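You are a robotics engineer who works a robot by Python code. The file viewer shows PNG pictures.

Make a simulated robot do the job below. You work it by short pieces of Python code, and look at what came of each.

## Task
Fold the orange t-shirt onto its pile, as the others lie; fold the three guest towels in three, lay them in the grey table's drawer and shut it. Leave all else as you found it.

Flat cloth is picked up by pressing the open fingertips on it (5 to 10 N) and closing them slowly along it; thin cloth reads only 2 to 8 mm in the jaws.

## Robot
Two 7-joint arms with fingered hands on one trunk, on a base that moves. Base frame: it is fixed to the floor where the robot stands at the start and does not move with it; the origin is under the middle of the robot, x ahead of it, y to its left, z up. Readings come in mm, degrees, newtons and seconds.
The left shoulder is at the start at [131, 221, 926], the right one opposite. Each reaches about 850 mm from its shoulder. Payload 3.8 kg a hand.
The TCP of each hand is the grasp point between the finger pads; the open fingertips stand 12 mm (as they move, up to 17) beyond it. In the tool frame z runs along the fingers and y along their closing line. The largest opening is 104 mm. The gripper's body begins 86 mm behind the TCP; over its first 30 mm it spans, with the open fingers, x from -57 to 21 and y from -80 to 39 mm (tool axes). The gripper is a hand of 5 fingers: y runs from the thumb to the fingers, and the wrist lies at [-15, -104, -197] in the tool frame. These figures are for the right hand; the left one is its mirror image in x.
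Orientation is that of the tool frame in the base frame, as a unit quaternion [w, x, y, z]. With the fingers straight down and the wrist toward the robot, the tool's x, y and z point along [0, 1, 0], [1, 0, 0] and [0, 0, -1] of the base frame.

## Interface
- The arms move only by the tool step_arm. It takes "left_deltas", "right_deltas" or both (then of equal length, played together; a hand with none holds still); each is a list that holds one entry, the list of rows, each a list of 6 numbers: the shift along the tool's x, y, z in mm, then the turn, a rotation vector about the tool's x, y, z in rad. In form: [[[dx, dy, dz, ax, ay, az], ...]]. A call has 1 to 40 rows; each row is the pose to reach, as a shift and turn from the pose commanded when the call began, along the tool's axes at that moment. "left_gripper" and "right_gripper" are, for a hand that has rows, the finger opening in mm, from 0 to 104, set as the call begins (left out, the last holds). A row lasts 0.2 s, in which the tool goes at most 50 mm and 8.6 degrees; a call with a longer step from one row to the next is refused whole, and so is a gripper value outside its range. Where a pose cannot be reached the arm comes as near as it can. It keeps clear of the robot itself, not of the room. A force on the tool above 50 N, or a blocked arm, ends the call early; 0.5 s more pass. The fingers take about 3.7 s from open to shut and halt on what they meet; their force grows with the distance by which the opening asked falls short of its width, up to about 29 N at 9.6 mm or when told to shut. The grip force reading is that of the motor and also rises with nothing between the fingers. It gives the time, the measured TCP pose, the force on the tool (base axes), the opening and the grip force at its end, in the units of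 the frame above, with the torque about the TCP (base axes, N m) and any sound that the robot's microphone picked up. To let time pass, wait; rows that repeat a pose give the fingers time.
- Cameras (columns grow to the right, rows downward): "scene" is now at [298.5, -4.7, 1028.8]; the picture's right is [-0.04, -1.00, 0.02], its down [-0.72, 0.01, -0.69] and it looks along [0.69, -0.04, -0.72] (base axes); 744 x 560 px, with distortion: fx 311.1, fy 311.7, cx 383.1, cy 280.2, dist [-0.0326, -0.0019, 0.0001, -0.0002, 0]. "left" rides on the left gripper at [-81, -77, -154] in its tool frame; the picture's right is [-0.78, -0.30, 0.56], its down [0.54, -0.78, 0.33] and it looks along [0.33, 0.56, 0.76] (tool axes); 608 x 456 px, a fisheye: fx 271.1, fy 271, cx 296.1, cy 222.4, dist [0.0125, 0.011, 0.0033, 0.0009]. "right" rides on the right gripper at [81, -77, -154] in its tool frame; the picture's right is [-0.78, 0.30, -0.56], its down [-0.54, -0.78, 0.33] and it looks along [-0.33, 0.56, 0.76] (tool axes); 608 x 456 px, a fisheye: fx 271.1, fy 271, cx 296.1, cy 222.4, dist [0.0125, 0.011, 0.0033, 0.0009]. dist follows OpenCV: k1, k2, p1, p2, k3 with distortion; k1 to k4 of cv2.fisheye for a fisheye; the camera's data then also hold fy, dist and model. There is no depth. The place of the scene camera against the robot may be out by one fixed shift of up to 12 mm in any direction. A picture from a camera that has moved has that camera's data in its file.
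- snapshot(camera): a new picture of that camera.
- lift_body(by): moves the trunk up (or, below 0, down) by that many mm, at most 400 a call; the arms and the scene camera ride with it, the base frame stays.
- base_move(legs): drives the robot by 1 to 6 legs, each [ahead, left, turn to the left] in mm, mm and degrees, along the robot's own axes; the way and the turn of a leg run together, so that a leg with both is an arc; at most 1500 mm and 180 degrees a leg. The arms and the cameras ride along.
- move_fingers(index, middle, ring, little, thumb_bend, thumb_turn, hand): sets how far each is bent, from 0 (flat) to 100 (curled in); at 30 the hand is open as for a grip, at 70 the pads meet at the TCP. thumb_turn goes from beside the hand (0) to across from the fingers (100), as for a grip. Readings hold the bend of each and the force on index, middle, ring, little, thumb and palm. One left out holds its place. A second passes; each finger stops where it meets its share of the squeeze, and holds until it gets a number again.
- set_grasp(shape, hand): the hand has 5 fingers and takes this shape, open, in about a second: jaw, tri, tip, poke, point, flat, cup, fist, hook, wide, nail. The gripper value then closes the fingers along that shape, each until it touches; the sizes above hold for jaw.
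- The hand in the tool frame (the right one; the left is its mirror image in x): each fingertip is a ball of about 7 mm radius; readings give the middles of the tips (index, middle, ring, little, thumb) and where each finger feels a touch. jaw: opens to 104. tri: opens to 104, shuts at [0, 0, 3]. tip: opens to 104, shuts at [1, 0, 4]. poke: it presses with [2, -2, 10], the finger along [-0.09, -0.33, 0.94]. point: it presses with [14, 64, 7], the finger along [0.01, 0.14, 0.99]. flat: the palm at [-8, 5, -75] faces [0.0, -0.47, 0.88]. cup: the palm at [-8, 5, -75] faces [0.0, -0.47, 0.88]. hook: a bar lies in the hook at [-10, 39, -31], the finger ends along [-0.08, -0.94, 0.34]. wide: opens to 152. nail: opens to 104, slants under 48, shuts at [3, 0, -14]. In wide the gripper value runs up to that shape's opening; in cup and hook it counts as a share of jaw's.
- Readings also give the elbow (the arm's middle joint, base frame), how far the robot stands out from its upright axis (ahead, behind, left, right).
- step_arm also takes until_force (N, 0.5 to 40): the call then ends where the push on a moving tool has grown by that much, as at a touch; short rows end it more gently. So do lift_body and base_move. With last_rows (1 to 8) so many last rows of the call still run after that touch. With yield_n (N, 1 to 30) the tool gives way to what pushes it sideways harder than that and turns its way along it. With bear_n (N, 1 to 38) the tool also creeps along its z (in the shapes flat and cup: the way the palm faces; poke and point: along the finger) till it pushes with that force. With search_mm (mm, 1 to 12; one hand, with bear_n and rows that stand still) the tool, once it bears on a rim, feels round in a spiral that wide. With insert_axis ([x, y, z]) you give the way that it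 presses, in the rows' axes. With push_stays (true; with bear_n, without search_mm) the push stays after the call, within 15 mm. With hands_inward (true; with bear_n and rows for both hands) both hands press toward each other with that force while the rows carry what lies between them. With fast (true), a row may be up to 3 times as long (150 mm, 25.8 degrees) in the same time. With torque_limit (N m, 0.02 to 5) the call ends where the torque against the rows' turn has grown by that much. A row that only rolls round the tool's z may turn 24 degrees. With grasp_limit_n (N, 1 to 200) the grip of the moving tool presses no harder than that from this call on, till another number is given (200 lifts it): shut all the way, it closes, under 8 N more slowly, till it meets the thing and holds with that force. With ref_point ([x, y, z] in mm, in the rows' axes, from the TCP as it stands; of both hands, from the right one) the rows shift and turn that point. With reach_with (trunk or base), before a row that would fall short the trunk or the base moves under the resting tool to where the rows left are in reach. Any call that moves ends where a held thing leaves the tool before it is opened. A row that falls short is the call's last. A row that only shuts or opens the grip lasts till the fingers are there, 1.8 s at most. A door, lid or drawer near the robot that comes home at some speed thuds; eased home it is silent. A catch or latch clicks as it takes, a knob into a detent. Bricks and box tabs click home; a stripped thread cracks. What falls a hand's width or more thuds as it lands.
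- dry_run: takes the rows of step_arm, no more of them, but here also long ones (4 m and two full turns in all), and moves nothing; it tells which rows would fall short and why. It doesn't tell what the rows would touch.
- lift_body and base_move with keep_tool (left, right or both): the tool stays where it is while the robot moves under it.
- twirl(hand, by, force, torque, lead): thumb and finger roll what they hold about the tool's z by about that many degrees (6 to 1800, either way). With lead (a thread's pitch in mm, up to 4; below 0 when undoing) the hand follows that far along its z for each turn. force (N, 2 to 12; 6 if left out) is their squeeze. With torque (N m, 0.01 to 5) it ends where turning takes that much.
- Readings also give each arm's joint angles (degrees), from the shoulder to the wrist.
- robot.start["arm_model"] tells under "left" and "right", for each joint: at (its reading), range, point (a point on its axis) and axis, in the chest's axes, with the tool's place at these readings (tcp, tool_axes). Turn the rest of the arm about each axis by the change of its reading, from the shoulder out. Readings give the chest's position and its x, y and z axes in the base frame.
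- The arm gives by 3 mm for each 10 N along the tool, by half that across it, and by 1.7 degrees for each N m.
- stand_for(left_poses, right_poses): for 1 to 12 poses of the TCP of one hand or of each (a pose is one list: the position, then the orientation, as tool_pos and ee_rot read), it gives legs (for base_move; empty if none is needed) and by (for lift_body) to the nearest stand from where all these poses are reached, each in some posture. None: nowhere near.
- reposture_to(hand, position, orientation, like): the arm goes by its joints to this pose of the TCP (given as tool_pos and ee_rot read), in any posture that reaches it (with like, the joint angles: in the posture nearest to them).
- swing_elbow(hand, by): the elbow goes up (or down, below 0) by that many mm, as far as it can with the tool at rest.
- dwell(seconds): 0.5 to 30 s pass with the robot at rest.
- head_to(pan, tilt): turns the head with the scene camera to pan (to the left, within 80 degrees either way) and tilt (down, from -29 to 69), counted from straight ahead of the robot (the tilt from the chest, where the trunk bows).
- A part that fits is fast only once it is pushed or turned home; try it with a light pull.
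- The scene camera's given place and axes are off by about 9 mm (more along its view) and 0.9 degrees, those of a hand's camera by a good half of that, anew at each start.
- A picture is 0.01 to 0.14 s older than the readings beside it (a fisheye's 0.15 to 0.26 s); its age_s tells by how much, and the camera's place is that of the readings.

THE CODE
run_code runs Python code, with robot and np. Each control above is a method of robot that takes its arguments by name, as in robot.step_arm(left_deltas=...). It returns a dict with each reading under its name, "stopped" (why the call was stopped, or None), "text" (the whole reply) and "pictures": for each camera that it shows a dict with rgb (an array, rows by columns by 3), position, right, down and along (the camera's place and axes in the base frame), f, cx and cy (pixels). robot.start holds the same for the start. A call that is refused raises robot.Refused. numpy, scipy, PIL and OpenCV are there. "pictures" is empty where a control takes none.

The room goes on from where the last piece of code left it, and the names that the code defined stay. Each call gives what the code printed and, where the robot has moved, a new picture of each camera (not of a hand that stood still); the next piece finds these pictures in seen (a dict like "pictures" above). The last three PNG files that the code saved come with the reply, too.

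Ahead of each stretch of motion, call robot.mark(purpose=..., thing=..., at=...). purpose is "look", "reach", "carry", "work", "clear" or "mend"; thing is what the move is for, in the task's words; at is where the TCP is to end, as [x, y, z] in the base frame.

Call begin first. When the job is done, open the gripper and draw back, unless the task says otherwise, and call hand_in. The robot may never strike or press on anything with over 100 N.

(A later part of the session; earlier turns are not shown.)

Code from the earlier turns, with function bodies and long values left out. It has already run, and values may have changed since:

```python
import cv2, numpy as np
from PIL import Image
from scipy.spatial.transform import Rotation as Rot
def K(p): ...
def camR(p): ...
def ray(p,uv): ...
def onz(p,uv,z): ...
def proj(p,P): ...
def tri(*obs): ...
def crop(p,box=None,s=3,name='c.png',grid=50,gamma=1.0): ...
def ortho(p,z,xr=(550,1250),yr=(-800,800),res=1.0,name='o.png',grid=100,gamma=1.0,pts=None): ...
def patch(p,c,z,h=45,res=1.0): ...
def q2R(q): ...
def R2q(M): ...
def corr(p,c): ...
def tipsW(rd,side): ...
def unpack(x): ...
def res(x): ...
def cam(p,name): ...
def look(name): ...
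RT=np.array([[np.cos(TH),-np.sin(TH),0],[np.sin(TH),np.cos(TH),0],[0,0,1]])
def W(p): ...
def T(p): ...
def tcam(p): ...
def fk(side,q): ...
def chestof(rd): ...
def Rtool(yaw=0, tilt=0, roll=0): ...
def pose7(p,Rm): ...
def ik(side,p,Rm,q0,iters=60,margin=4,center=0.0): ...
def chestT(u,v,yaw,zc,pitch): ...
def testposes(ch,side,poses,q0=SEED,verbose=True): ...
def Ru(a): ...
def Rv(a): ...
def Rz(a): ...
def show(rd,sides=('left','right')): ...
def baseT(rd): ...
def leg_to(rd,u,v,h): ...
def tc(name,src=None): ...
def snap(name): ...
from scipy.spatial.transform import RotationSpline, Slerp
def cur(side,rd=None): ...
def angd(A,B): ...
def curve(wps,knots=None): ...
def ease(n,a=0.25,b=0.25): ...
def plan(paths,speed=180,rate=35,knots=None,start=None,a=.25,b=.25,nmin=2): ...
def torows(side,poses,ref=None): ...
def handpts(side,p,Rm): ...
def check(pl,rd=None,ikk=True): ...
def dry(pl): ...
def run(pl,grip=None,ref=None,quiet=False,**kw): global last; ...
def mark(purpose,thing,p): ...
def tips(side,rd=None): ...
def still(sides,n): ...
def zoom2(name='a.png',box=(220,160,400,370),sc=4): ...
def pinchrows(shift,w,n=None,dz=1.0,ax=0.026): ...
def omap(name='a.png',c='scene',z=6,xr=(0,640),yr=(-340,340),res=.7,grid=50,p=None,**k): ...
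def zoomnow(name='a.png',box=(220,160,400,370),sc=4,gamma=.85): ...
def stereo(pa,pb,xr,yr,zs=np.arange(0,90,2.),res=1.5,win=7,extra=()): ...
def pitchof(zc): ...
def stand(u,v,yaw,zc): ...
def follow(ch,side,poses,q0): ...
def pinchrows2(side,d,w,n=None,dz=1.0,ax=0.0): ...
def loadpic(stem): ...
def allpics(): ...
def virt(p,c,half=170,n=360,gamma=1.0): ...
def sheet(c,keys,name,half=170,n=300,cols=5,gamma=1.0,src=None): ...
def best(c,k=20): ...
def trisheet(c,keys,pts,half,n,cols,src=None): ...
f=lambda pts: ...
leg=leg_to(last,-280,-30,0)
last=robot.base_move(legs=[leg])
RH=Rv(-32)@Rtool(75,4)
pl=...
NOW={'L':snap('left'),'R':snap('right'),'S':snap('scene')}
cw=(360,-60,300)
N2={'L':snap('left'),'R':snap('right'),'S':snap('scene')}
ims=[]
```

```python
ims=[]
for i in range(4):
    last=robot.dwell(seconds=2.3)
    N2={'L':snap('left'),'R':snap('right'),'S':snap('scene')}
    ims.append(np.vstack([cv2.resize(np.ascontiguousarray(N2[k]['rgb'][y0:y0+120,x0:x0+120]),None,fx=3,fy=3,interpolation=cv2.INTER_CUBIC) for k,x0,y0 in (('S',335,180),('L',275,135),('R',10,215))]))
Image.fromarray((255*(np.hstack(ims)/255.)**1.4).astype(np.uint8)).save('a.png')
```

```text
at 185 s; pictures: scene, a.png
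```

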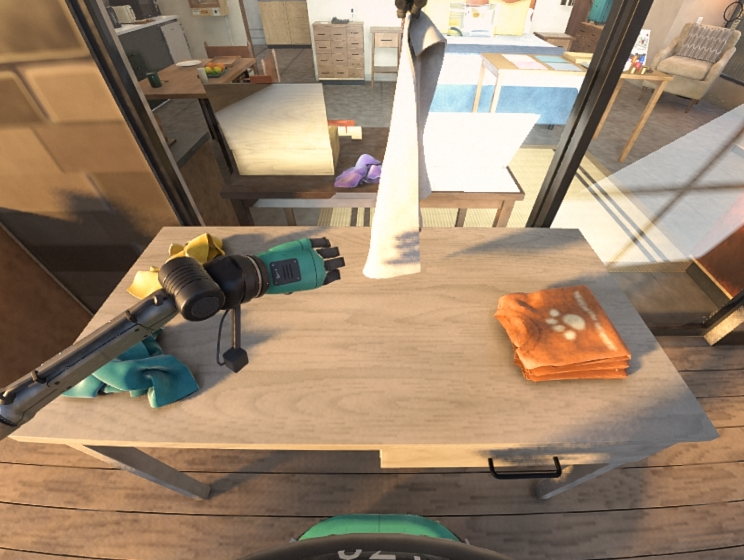

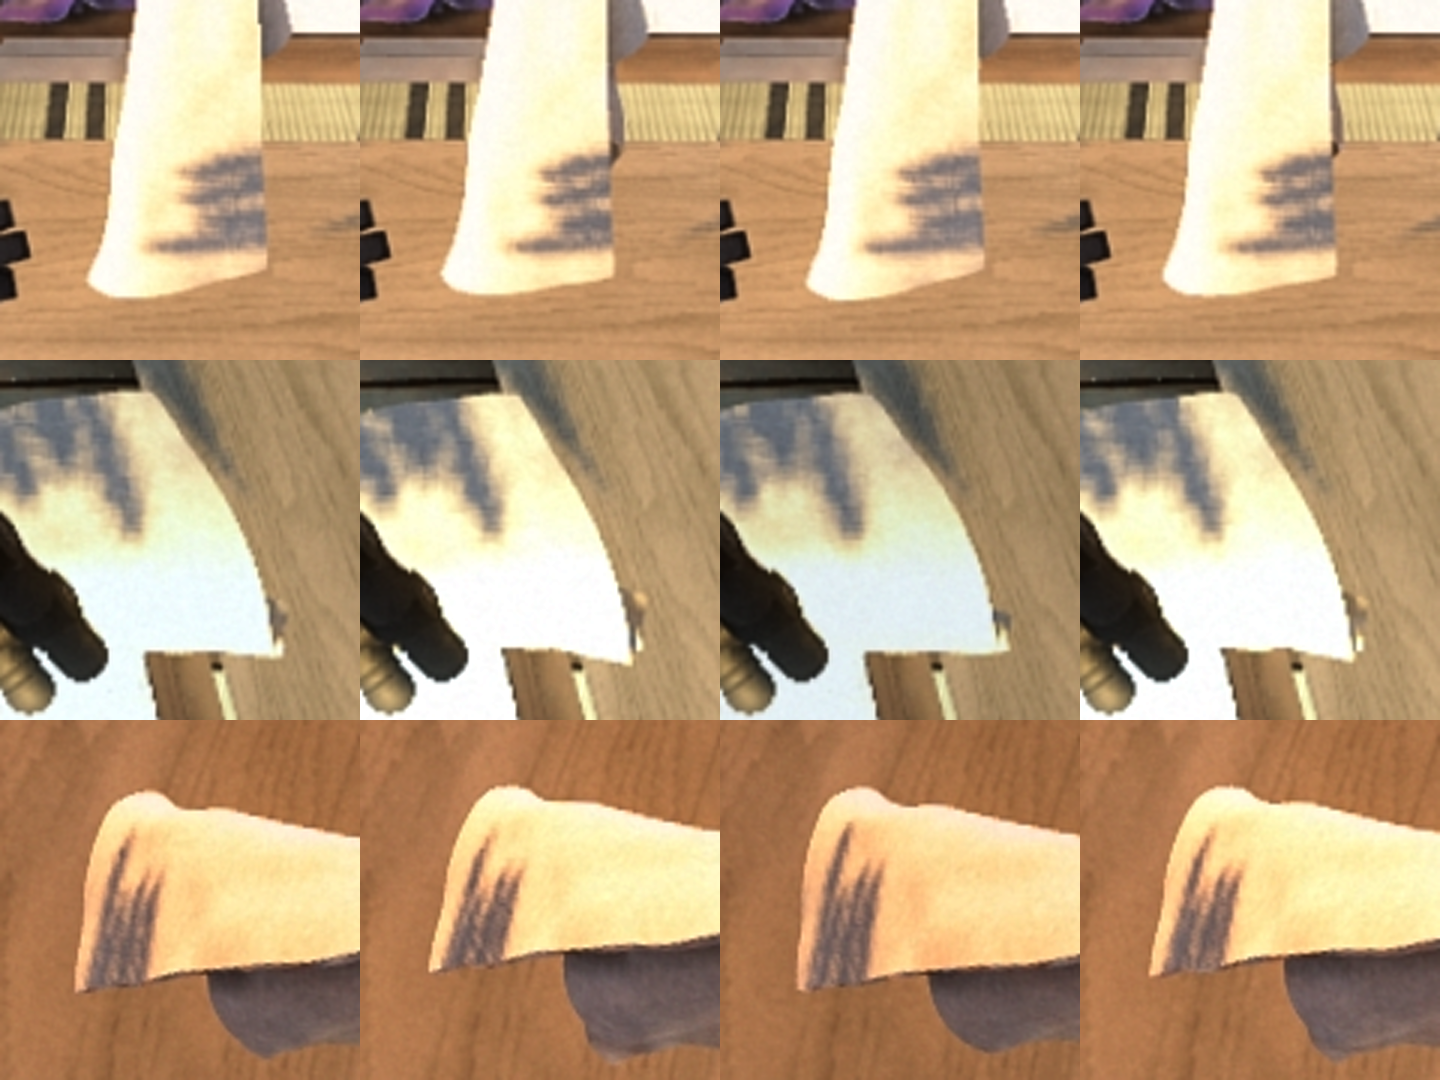

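```python
Sn,Ln,Rn=N2['S'],N2['L'],N2['R']
print('A',tri((Sn,(421.5,270)),(Ln,(324,145.5)),(Rn,(34,302))), tri((Sn,(421.5,270)),(Ln,(324,145.5))))
def epi(pa,uv,pb,poly):
    # point on polyline in pb closest to the ray of uv in pa
    poly=np.array(poly,float);Q=np.vstack([np.linspace(poly[i],poly[i+1],30) for i in range(len(poly)-1)])
    r=[tri((pa,uv),(pb,q)) for q in Q];i=int(np.argmin([sum(x[1]) for x in r]));return r[i]
edgeL=[(324,145.5),(331,155),(343,174),(354,196),(362,218),(366,234)]
for uv in [(410,273.5),(398,276),(385,277.5),(372,278),(363,271)]: print(uv,epi(Sn,uv,Ln,edgeL))
print('C',tri((Sn,(431,192)),(Rn,(93,334))))
crop(Rn,(10,200,330,380),4,'a.png',gamma=1.1)
```

```text
A (array([ 307.9, -116.3,  145.6]), [2.6, 3.3, 1.7]) (array([ 311.9, -118.3,  143.6]), [2.3, 2.3])
(410, 273.5) (array([287.1, -91.5, 155.4]), [0.7, 0.7])
(398, 276) (array([280.8, -66.5, 153.4]), [0.0, 0.0])
(385, 277.5) (array([285.3, -39.5, 144.2]), [0.0, 0.0])
(372, 278) (array([290.4, -11.8, 137.4]), [0.0, 0.0])
(363, 271) (array([333. ,   9.9, 116.2]), [0.1, 0.1])
C (array([ 350.1, -130.2,  307.4]), [5.4, 5.4])
at 185 s; pictures: a.png
```

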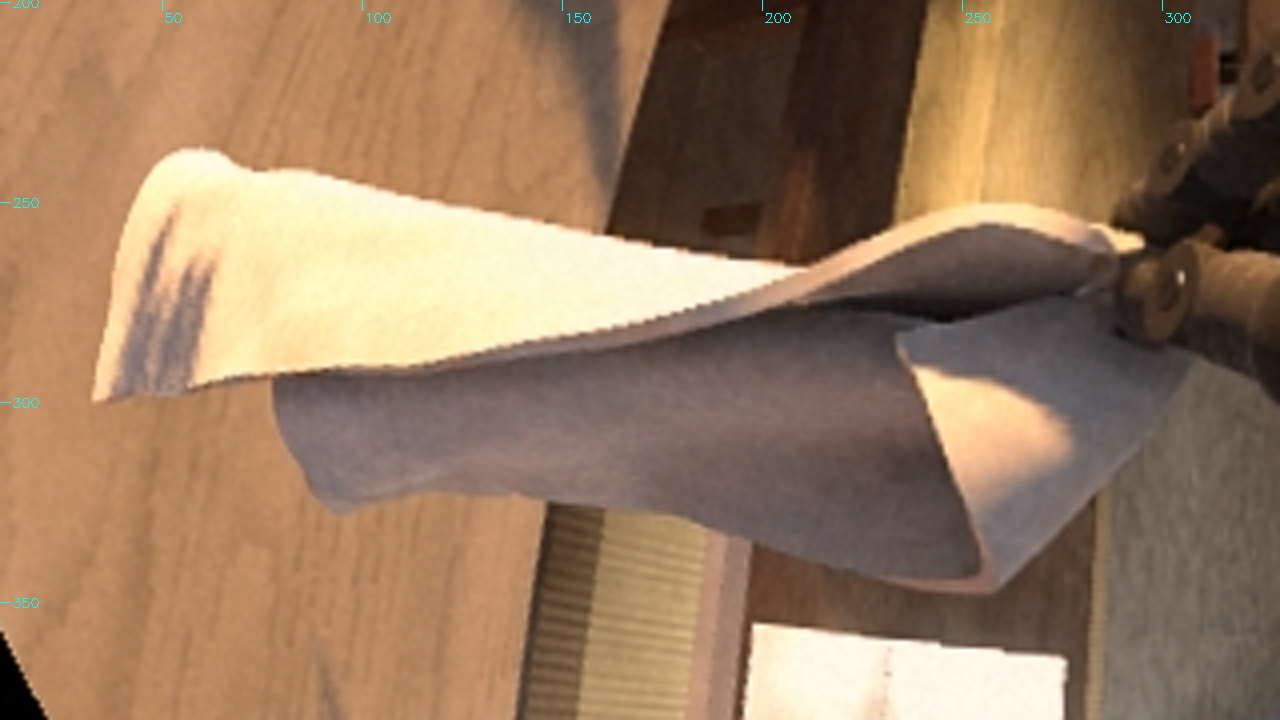

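```python
pR,RR=cur('right')
RA=Rz(42)@Rv(-62)@Rtool(-90)
Ae=np.array([285,33,145.])+16*np.array([.31,.95,1])
pl=plan({'right':[((350,-12,575),Rz(-22)@RR),((350,40,575),Rz(-45)@RR)],
         'left':[((200,35,225),Rz(25)@Rv(-57)@Rtool(-90)),(Ae-95*RA[:,2],RA)]},speed=70,rate=20,a=.5,b=.5,nmin=19,knots=[0,1,2])
check(pl);dry(pl)
mark("reach","white guest towel, second corner",Ae)
run(pl,grip={'left':50})
def watch(c,keys=('S','L'),n=3,dt=1.7,half=110,sz=370,gamma=1.4,name='a.png'):
    global last,NOW
    nm={'S':'scene','L':'left','R':'right'};cols=[]
    for i in range(n):
        last=robot.dwell(seconds=dt);NOW={k:snap(nm[k]) for k in 'SLR'}
        cols.append(np.vstack([virt(NOW[k],c,half,sz,gamma)[0] for k in keys]))
    Image.fromarray(np.hstack(cols)).save(name)
cw=(290,50,170);watch(cw,n=4)
```

```text
right rows 20 body zmin 603 ikerr 0 elbow zmin 568 qend [116  -2 -86  54  63 -72  17]
left rows 20 body zmin 183 ikerr 0 elbow zmin 221 qend [ 15   6 -47 106 -38 -67 -18]
every row is in reach
left fingertips at the last pose, as now bent (base frame): [[905.0, 21.0, 997.0], [911.0, 26.0, 1012.0], [915.0, 28.0, 1028.0], [913.0, 25.0, 1048.0], [870.0, 68.0, 1003.0]]
right fingertips at the last pose, as now bent (base frame): [[1017.0, 90.0, 1368.0], [1015.0, 72.0, 1377.0], [1021.0, 61.0, 1388.0], [1024.0, 54.0, 1407.0], [1007.0, 78.0, 1369.0]]
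t 189.2 stopped None base [381.0, 62.2, -4.5] trunk [-371.0, 86.0] chest [-300.4  -28.1  501.1] pitch 1.2 out [660.0, 370.0, 360.0, 360.0]
  right [351.  40. 575.] F [-0.8 -0.2 -0.7] w 0.0 g 28.7 ff [0.0, 0.0, 0.0, 0.0, 0.0, 0.0] q [116  -2 -86  54  63 -72  17] elb [   1 -214  623]
  left [226.7  -8.3 205.6] F [-0.4  0.3  0. ] w 49.6 g 0.0 ff [0.0, 0.0, 0.0, 0.0, 0.0, 0.1] q [ 20  11 -52 107 -35 -71 -13] elb [-148  222  230]
   right off [ 1. -0.  0.] ang 0.4
   left off [-0.9 -0.4  0. ] ang 0.4
["left joints allow a turn about the tool's z of: [160.0, -80.0]", "right joints allow a turn about the tool's z of: [60.0, -30.0]"]
at 199 s; pictures: scene, right, left, a.png
```

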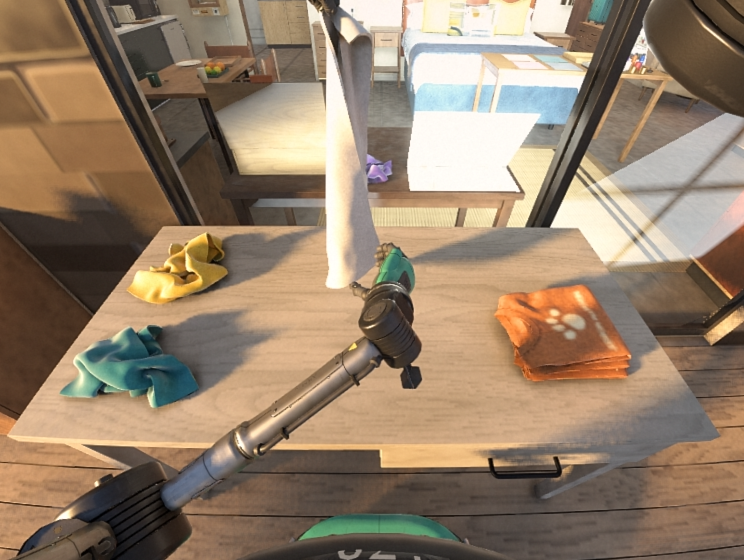

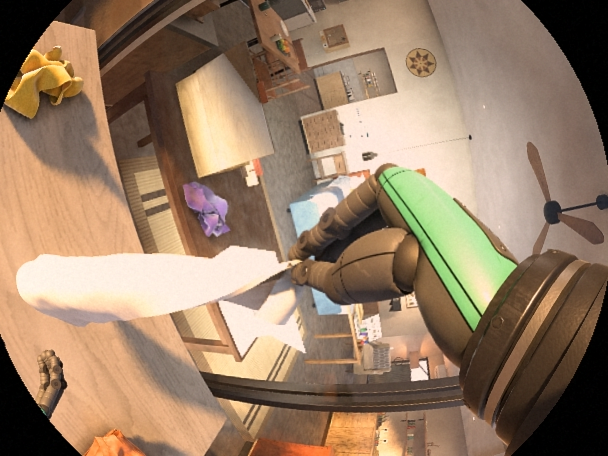

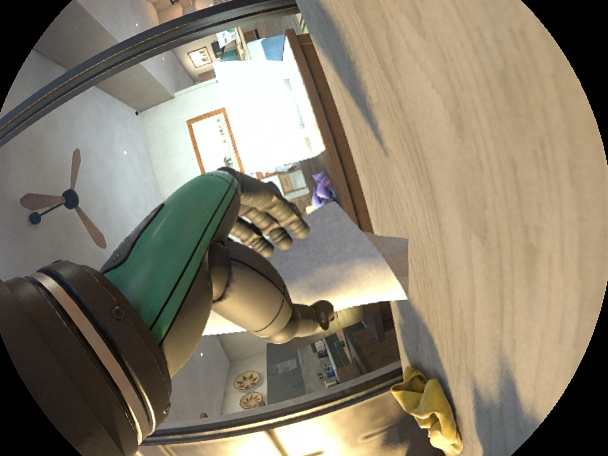

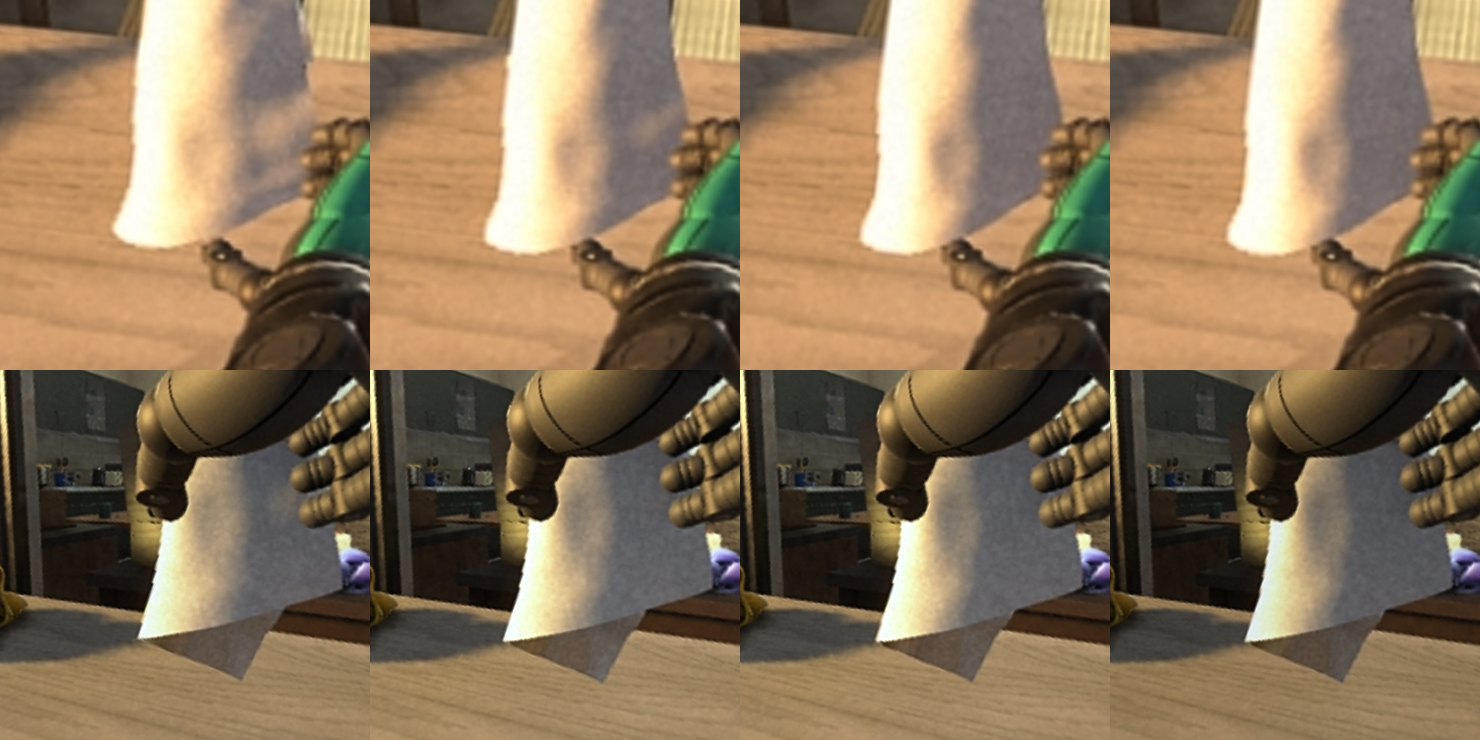

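```python
Sn,Ln,Rn=snap('scene'),snap('left'),snap('right')
crop(Sn,(315,150,435,310),5,'a.png',gamma=1.2,grid=10)
crop(Ln,(290,170,430,320),5,'b.png',grid=10)
crop(Rn,(0,220,330,370),4,'c.png',gamma=2,grid=20)
print(tri((Ln,(334,201)),(Rn,(85,324))),tri((Ln,(334,201)),(Sn,(380,256))))
```

```text
(array([352.2, -36.1, 147.5]), [3.8, 3.8]) (array([350.4, -30.7, 146.1]), [1.9, 1.9])
at 199 s; pictures: a.png, b.png, c.png
```

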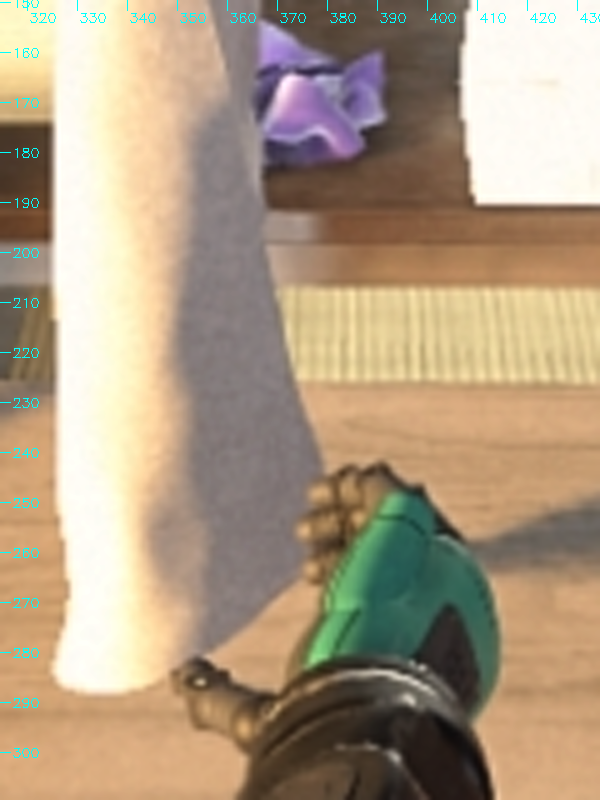

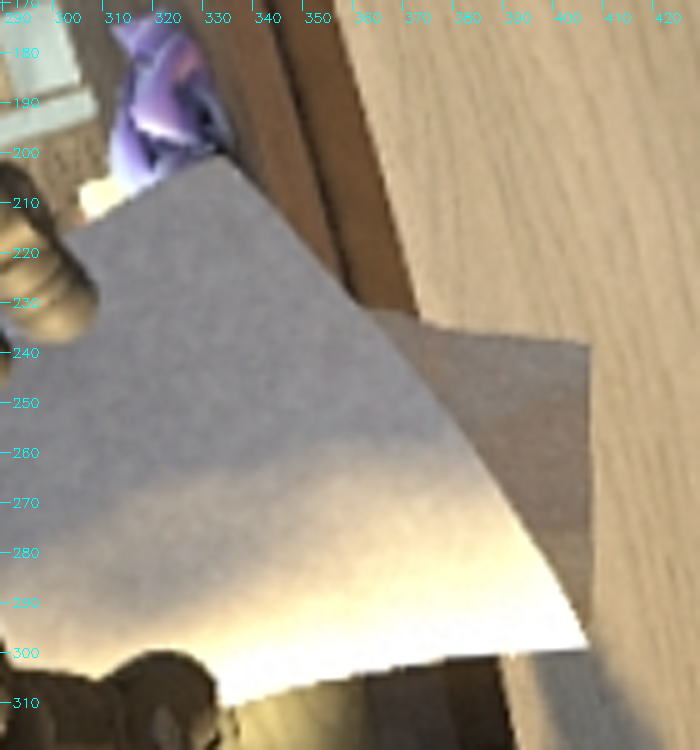

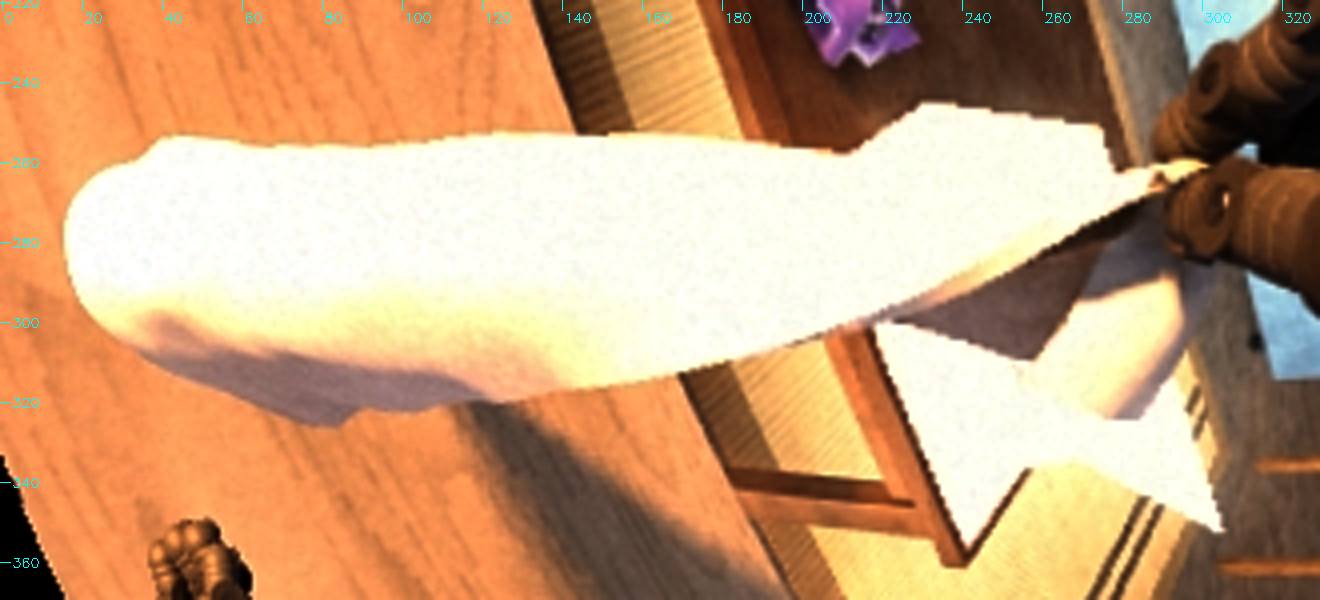

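```python
edgeL=[(334,201),(348,216),(362,232),(376,250),(390,270),(400,286),(407,299)]
for uv in [(374,264),(365,272),(355,280),(345,285.5),(335,287.5),(326,285)]: print(uv,epi(Sn,uv,Ln,edgeL))
print('long edge',epi(Ln,(303,216),Sn,[(382,255),(379,244),(374,228),(368,200)]))
print('D',epi(Ln,(407,238),Sn,[(340,270),(360,262),(380,262)]))
```

```text
(374, 264) (array([328.5, -15.6, 141.4]), [0.0, 0.0])
(365, 272) (array([309.4,   3.8, 135.5]), [0.1, 0.1])
(355, 280) (array([290. ,  24.9, 130.4]), [0.0, 0.0])
(345, 285.5) (array([279.,  46., 125.]), [0.0, 0.0])
(335, 287.5) (array([279.7,  68.2, 117.8]), [0.1, 0.1])
(326, 285) (array([297.6,  90.7, 106.9]), [0.7, 0.7])
long edge (array([304.2, -33.3, 189.9]), [0.4, 0.4])
D (array([427.6,  69.1,  30.8]), [0.5, 0.5])
at 199 s; pictures: none, as the robot has not moved
```

```python
def chnow(rd=None):
    c,Rc=chestof(rd or last);return T(c),RT.T@Rc
def ikpose(side,p,Rm,ch=None,q0=None):
    c,Rc=ch or chnow()
    q,ep,er,pts=ik(side,Rc.T@(np.array(p,float)-c),Rc.T@Rm,q0 if q0 is not None else last[side+'_joint angles'],iters=50,margin=3,center=.1)
    return ep+3*er,q,Rc@pts[3]+c
for sh in [(0,0,0),(-60,30,0),(-80,40,0)]:
    print('shift',sh,'right',ikpose('right',cur('right')[0]+sh,cur('right')[1])[:2])
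    P_=np.array([340,-22,160.])+sh
    for yaw in (15,30,45):
        for roll in (45,60):
            for tilt in (0,20):
                Rm=Rz(yaw)@Rv(-tilt)@Ru(roll)@Rtool(0)
                e,q,el=ikpose('left',P_,Rm)
                if e<3: print('  ',yaw,roll,tilt,'z',Rm[:,2]*100,q.astype(int),el.astype(int))
```

```text
shift (0, 0, 0) right (np.float64(3.67865718013562e-13), array([114. ,  -1.8, -82.8,  54.3,  59.6, -73.3,  16.7]))
shift (-60, 30, 0) right (np.float64(3.373960882652137e-13), array([117.7,  -0.4, -84.6,  66.8,  61.4, -79.2,  27. ]))
   15 45 0 z [-18.3  68.3 -70.7] [ 57 -17 -55  35 -17 -98  43] [-26  77 362]
   15 45 20 z [  5.1  74.6 -66.4] [ 46 -17 -53  42 -43 -98  53] [-55  79 321]
shift (-80, 40, 0) right (np.float64(3.4935860950480045e-13), array([119.1,  -0.7, -85.1,  69.9,  62.4, -80.9,  30. ]))
   15 45 0 z [-18.3  68.3 -70.7] [  47  -15  -46   49  -31 -102   36] [-46  92 323]
   15 45 20 z [  5.1  74.6 -66.4] [ 39 -14 -49  54 -50 -99  48] [-74  95 293]
at 199 s; pictures: none, as the robot has not moved
```

```python
pR,RR=cur('right')
RA=Rz(15)@Rv(-8)@Ru(46)@Rtool(0)
Ae=np.array([337,-20,165.])+[-75,45,0]
pl=plan({'right':[(pR+[-30,18,0],RR),(pR+[-75,45,0],RR)],
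         'left':[((232,-45,225),Slerp([0,1],Rot.from_matrix([cur('left')[1],RA]))(.5).as_matrix()),(Ae-85*RA[:,2],RA)]},speed=70,rate=30,a=.5,b=.5,nmin=17,knots=[0,1,2])
check(pl);dry(pl)
mark("reach","white guest towel, second corner",Ae)
run(pl,grip={'left':60})
cw=Ae;watch(cw,n=3)
```

```text
right rows 20 body zmin 603 ikerr 0 elbow zmin 624 qend [119  -2 -85  67  62 -80  29]
left rows 20 body zmin 184 ikerr 0 elbow zmin 230 qend [  61  -22  -62   38  -18 -106   46]
every row is in reach
left fingertips at the last pose, as now bent (base frame): [[960.0, 18.0, 1020.0], [956.0, 29.0, 1032.0], [953.0, 37.0, 1046.0], [951.0, 38.0, 1065.0], [895.0, 9.0, 1016.0]]
right fingertips at the last pose, as now bent (base frame): [[945.0, 140.0, 1368.0], [940.0, 122.0, 1378.0], [949.0, 111.0, 1388.0], [952.0, 105.0, 1407.0], [937.0, 128.0, 1371.0]]
t 204.0 stopped None base [381.0, 62.2, -4.5] trunk [-371.0, 86.0] chest [-300.7  -28.3  501.5] pitch 1.2 out [610.0, 370.0, 360.0, 360.0]
  right [275.7  85.1 575.6] F [-0.6  0.1 -0.7] w 0.0 g 28.8 ff [0.0, 0.1, 0.0, 0.0, 0.1, 0.0] q [120  -2 -86  68  63 -80  29] elb [  -8 -213  641]
  left [270.4 -36.1 222.6] F [ 0.2 -0.1  0.3] w 57.8 g 0.1 ff [0.0, 0.1, 0.0, 0.0, 0.1, 0.0] q [  70  -20  -84   37   10 -106   54] elb [-11  63 410]
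   right off [-0.1 -0.1  0.6] ang 0.1
   left off [ 0.5  0.1 -0.9] ang 0.2
["left joints allow a turn about the tool's z of: [90.0, 0.0]", "right joints allow a turn about the tool's z of: [60.0, -60.0]"]
at 209 s; pictures: scene, right, left, a.png
```

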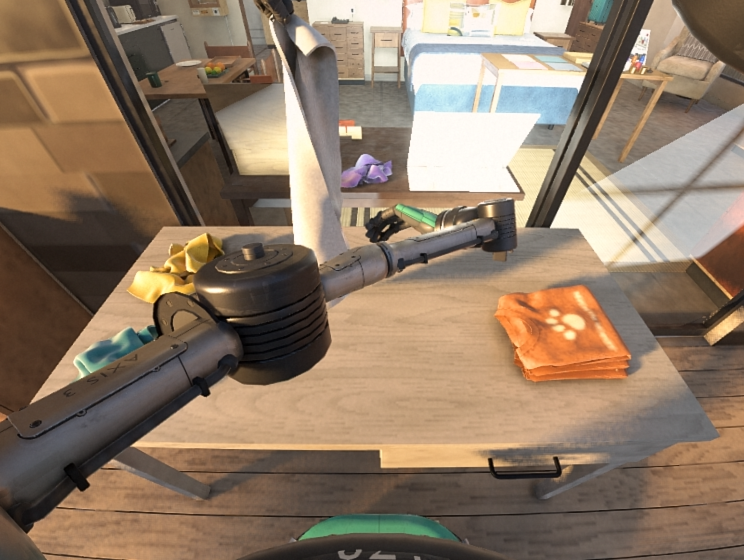

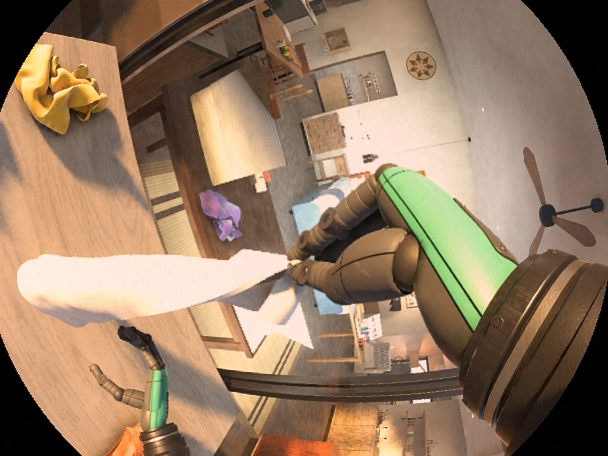

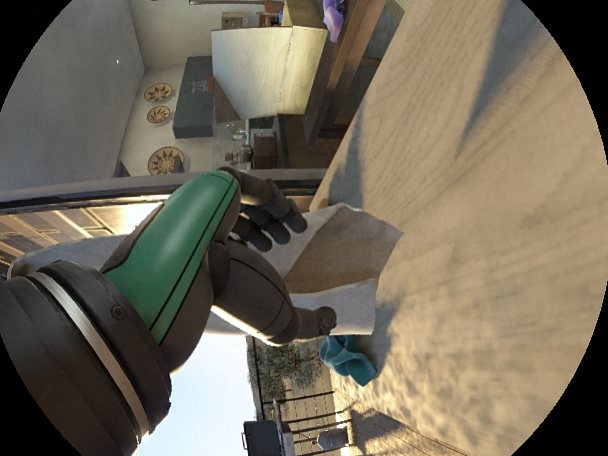

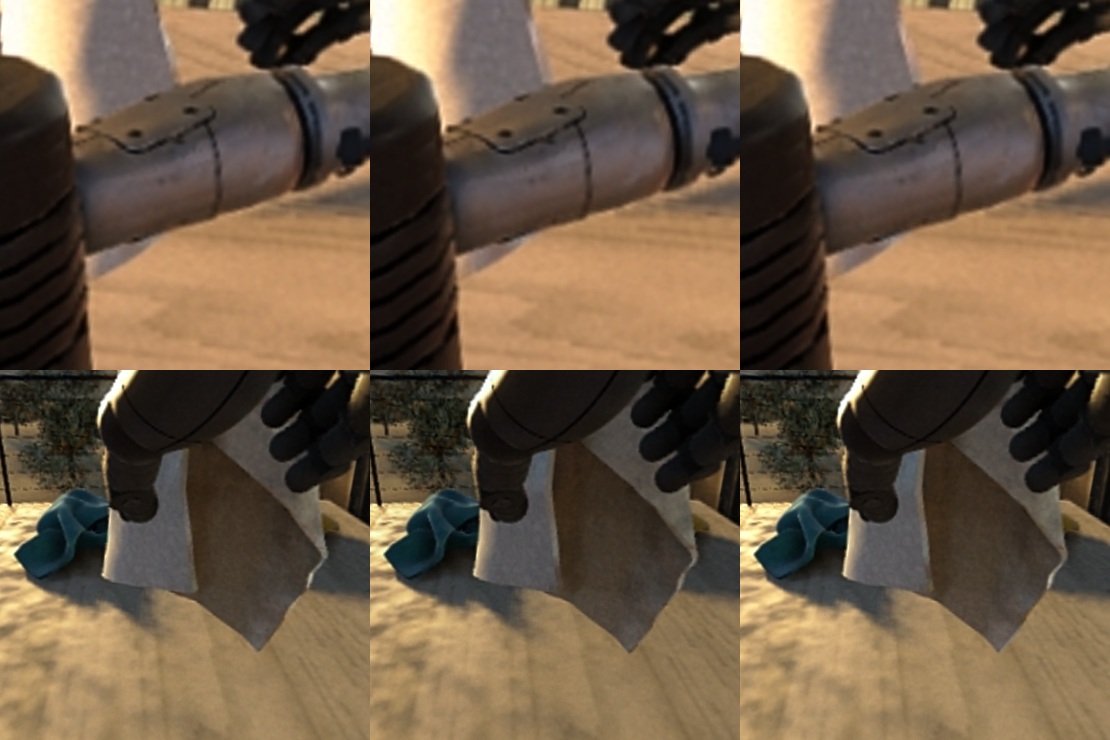

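```python
Ln,Rn=tc('left'),tc('right')
crop(Ln,(260,190,420,350),6,'a.png',gamma=.8,grid=10)
crop(Rn,(10,240,200,400),6,'b.png',gamma=1.5,grid=10)
A_,e=tri((Ln,(377,280)),(Rn,(85,325)));pL,RL=cur('left');print(A_,e,RL.T@(A_-pL))
```

```text
[268.4   3.8 151.2] [7.3, 7.3] [-24.7  -1.5  78. ]
at 209 s; pictures: a.png, b.png
```

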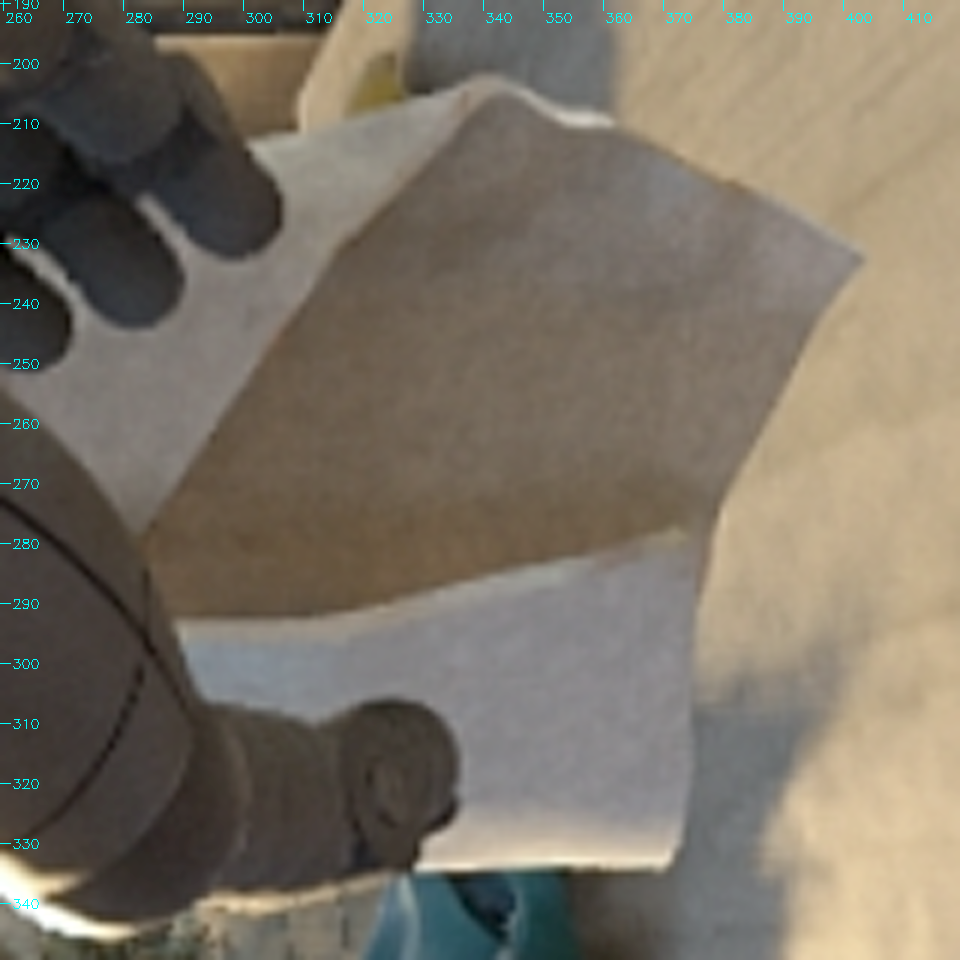

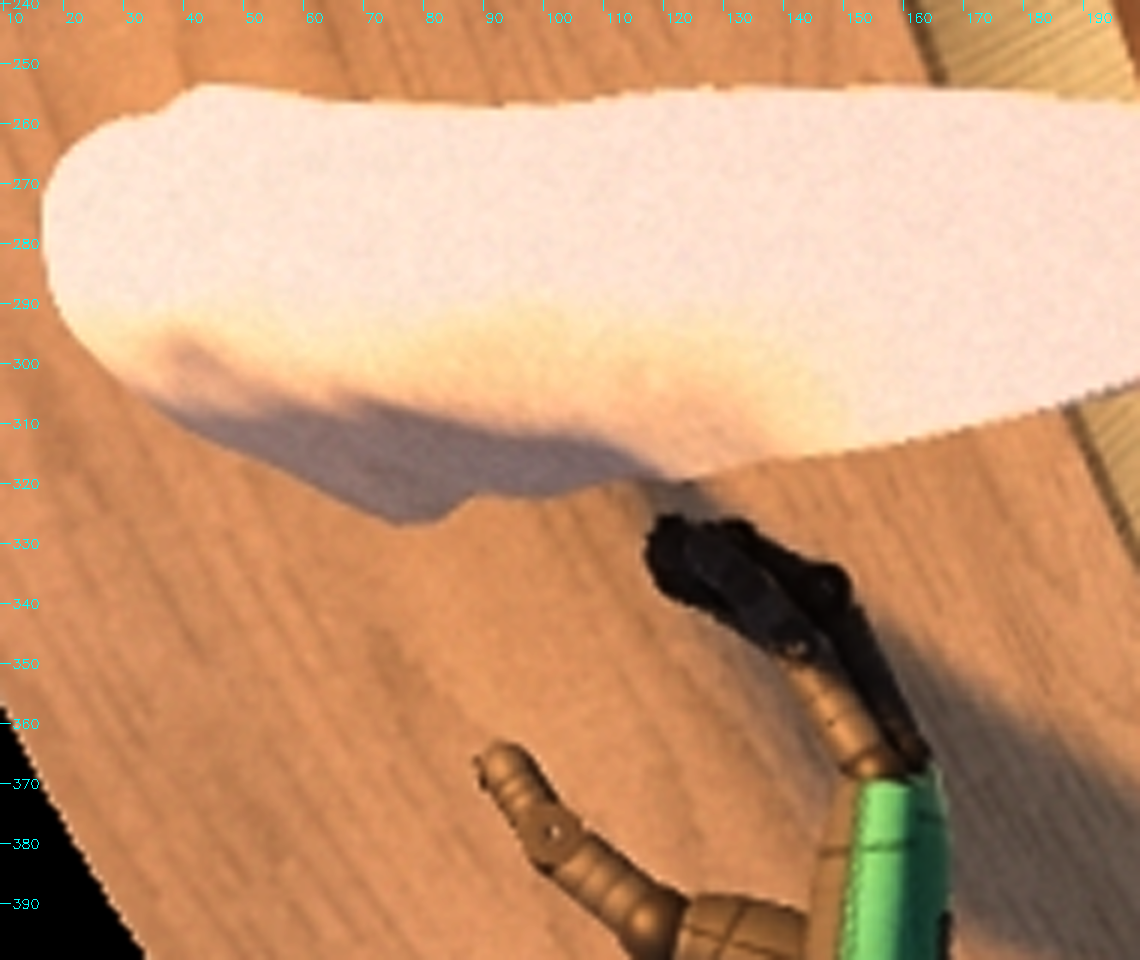

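```python
A_,e=tri((Ln,(374,278)),(Rn,(77,326)));print(A_,e)
d=ray(Ln,(374,278))[0];A2=Ln['position']+d*((np.array([276,13,146.])-Ln['position'])@d);print(A2)
Ap=A2*.6+0.4*(Ln['position']+d*((A_-Ln['position'])@d))
tg=Ap+19*np.array([-.77,.64,-.1])+np.array([-4,0,20]);print(tg,RL.T@(tg-pL))
pl=plan({'left':[(tg-3*RL[:,2],RL)]},speed=80,rate=30,b=.4);dry(pl)
run(pl)
zoomnow(box=(200,150,430,370),sc=3.2,gamma=.8)
```

```text
[263.4   8.9 148.5] [1.0, 1.0]
[265.2  14.4 146. ]
[246.2  24.4 165.2] [  4.6 -15.6  85.4]
every row is in reach
left fingertips at the last pose, as now bent (base frame): [[945.0, 79.0, 965.0], [941.0, 90.0, 977.0], [938.0, 98.0, 992.0], [936.0, 99.0, 1011.0], [871.0, 68.0, 960.0]]
t 211.4 stopped None base [381.0, 62.2, -4.5] trunk [-371.0, 86.0] chest [-300.6  -28.3  501.5] pitch 1.2 out [590.0, 370.0, 360.0, 360.0]
  left [246.2  22.9 167.9] F [ 0.1 -0.1  0.3] w 57.8 g 0.0 ff [0.0, 0.0, 0.0, 0.0, 0.0, 0.0] q [  63   -4  -86   59    7 -111   60] elb [ -4 142 366]
   left off [-0.3  0.7  0.7] ang 0.1
["left joints allow a turn about the tool's z of: [110.0, -20.0]"]
at 212 s; pictures: scene, left, a.png
```

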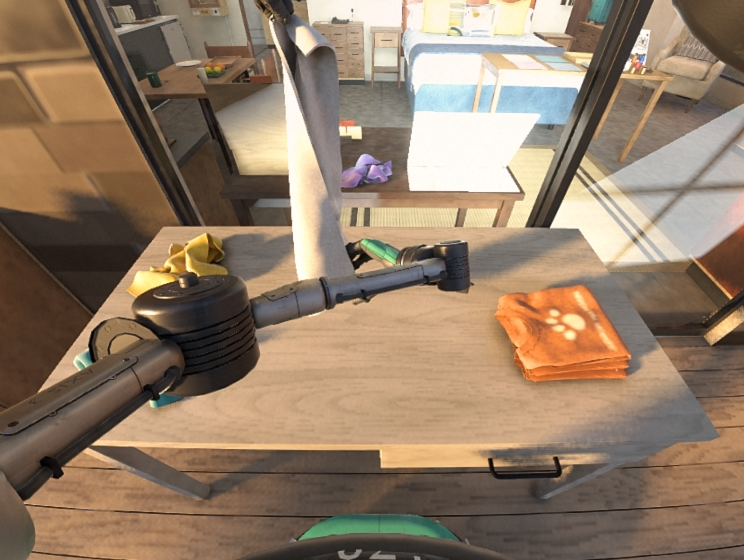

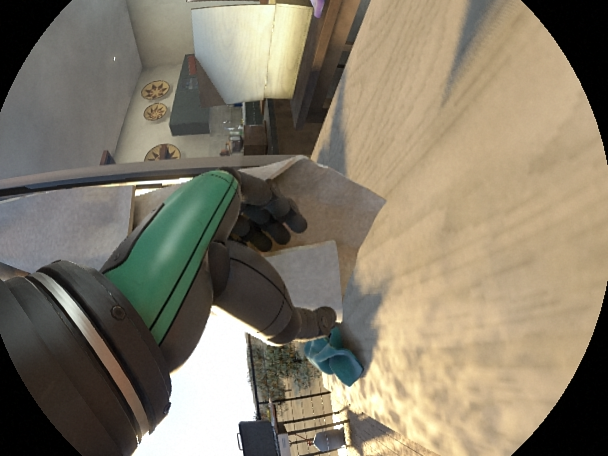

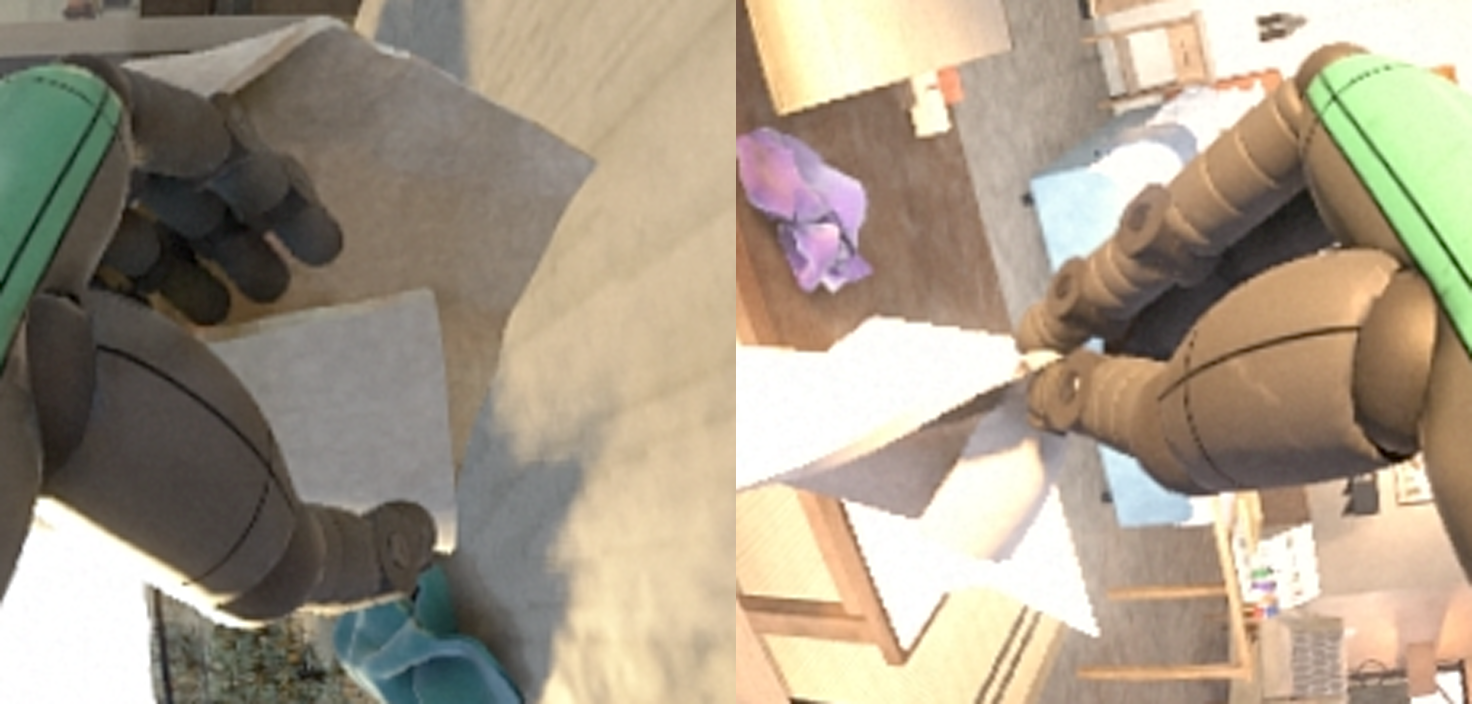

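```python
Ln2=tc('left');Rn2=snap('right')
A_,e=tri((Ln,(374,278)),(Ln2,(335,241)));pL,RL=cur('left');print(A_,e,RL.T@(A_-pL))
A_,e=tri((Rn,(77,326)),(Ln2,(335,241)));print(A_,e,RL.T@(A_-pL))
crop(Rn2,(10,240,200,400),6,'b.png',gamma=1.5,grid=10)
```

```text
[265.5  21.  143.3] [0.9, 0.9] [-24.   14.6  13.7]
[261.8   9.2 148.7] [0.5, 0.5] [-26.8   8.7   1.9]
at 212 s; pictures: b.png
```

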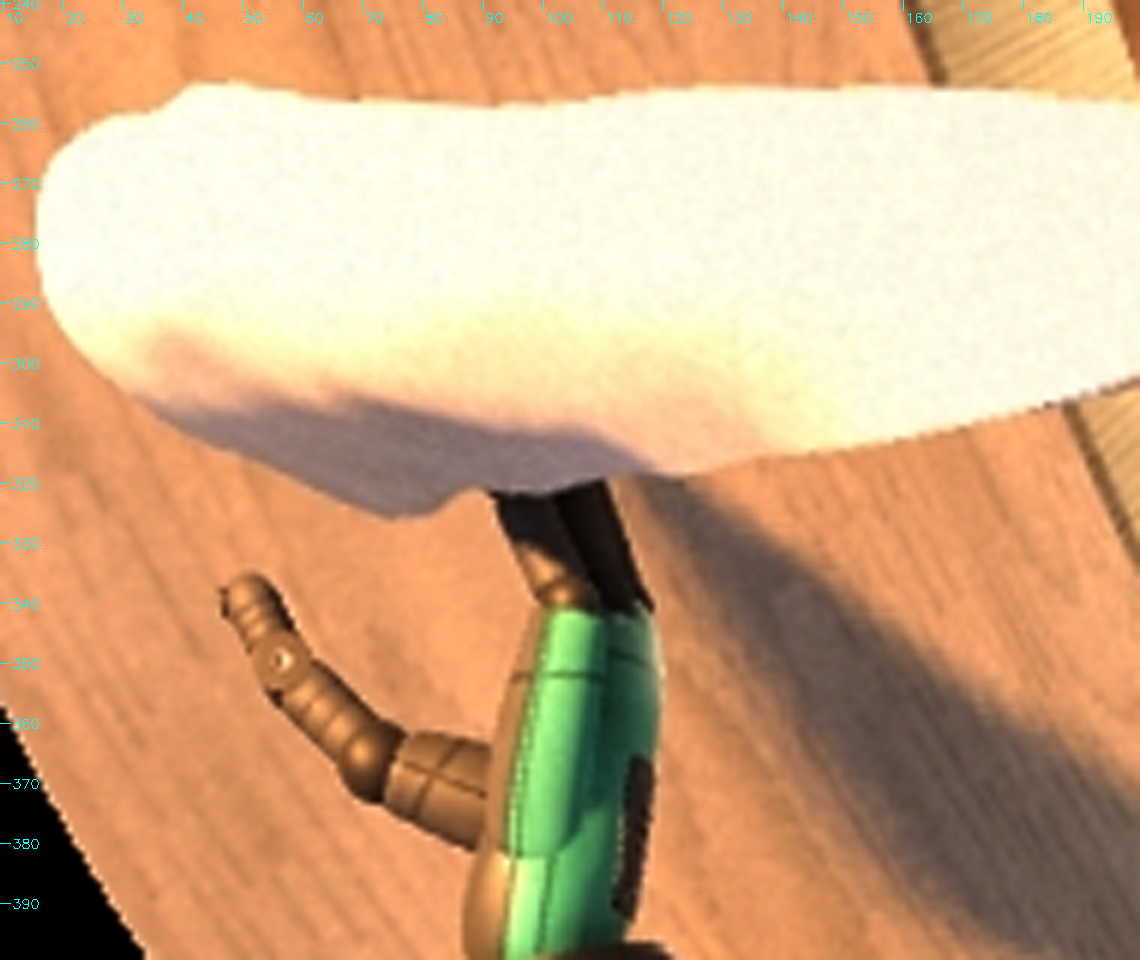

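```python
rows=[[8.0*min(1,(i+1)/3),0.,9.5*min(1,(i+1)/3),0.,0.,0.] for i in range(11)]
last=robot.step_arm(left_deltas=[rows],left_gripper=0);show(last,('left',))
zoomnow(box=(200,150,430,370),sc=3.2,gamma=.8)
```

```text
t 214.2 stopped None base [381.0, 62.2, -4.5] trunk [-371.0, 86.0] chest [-300.6  -28.3  501.5] pitch 1.2 out [580.0, 370.0, 360.0, 360.0]
  left [243.6  33.7 166.7] F [0.3 0.  0.3] w 0.0 g 29.4 ff [0.0, 0.0, 0.1, 0.0, 0.1, 0.0] q [  62   -1  -85   62    7 -112   60] elb [ -2 155 363]
at 215 s; pictures: scene, left, a.png
```

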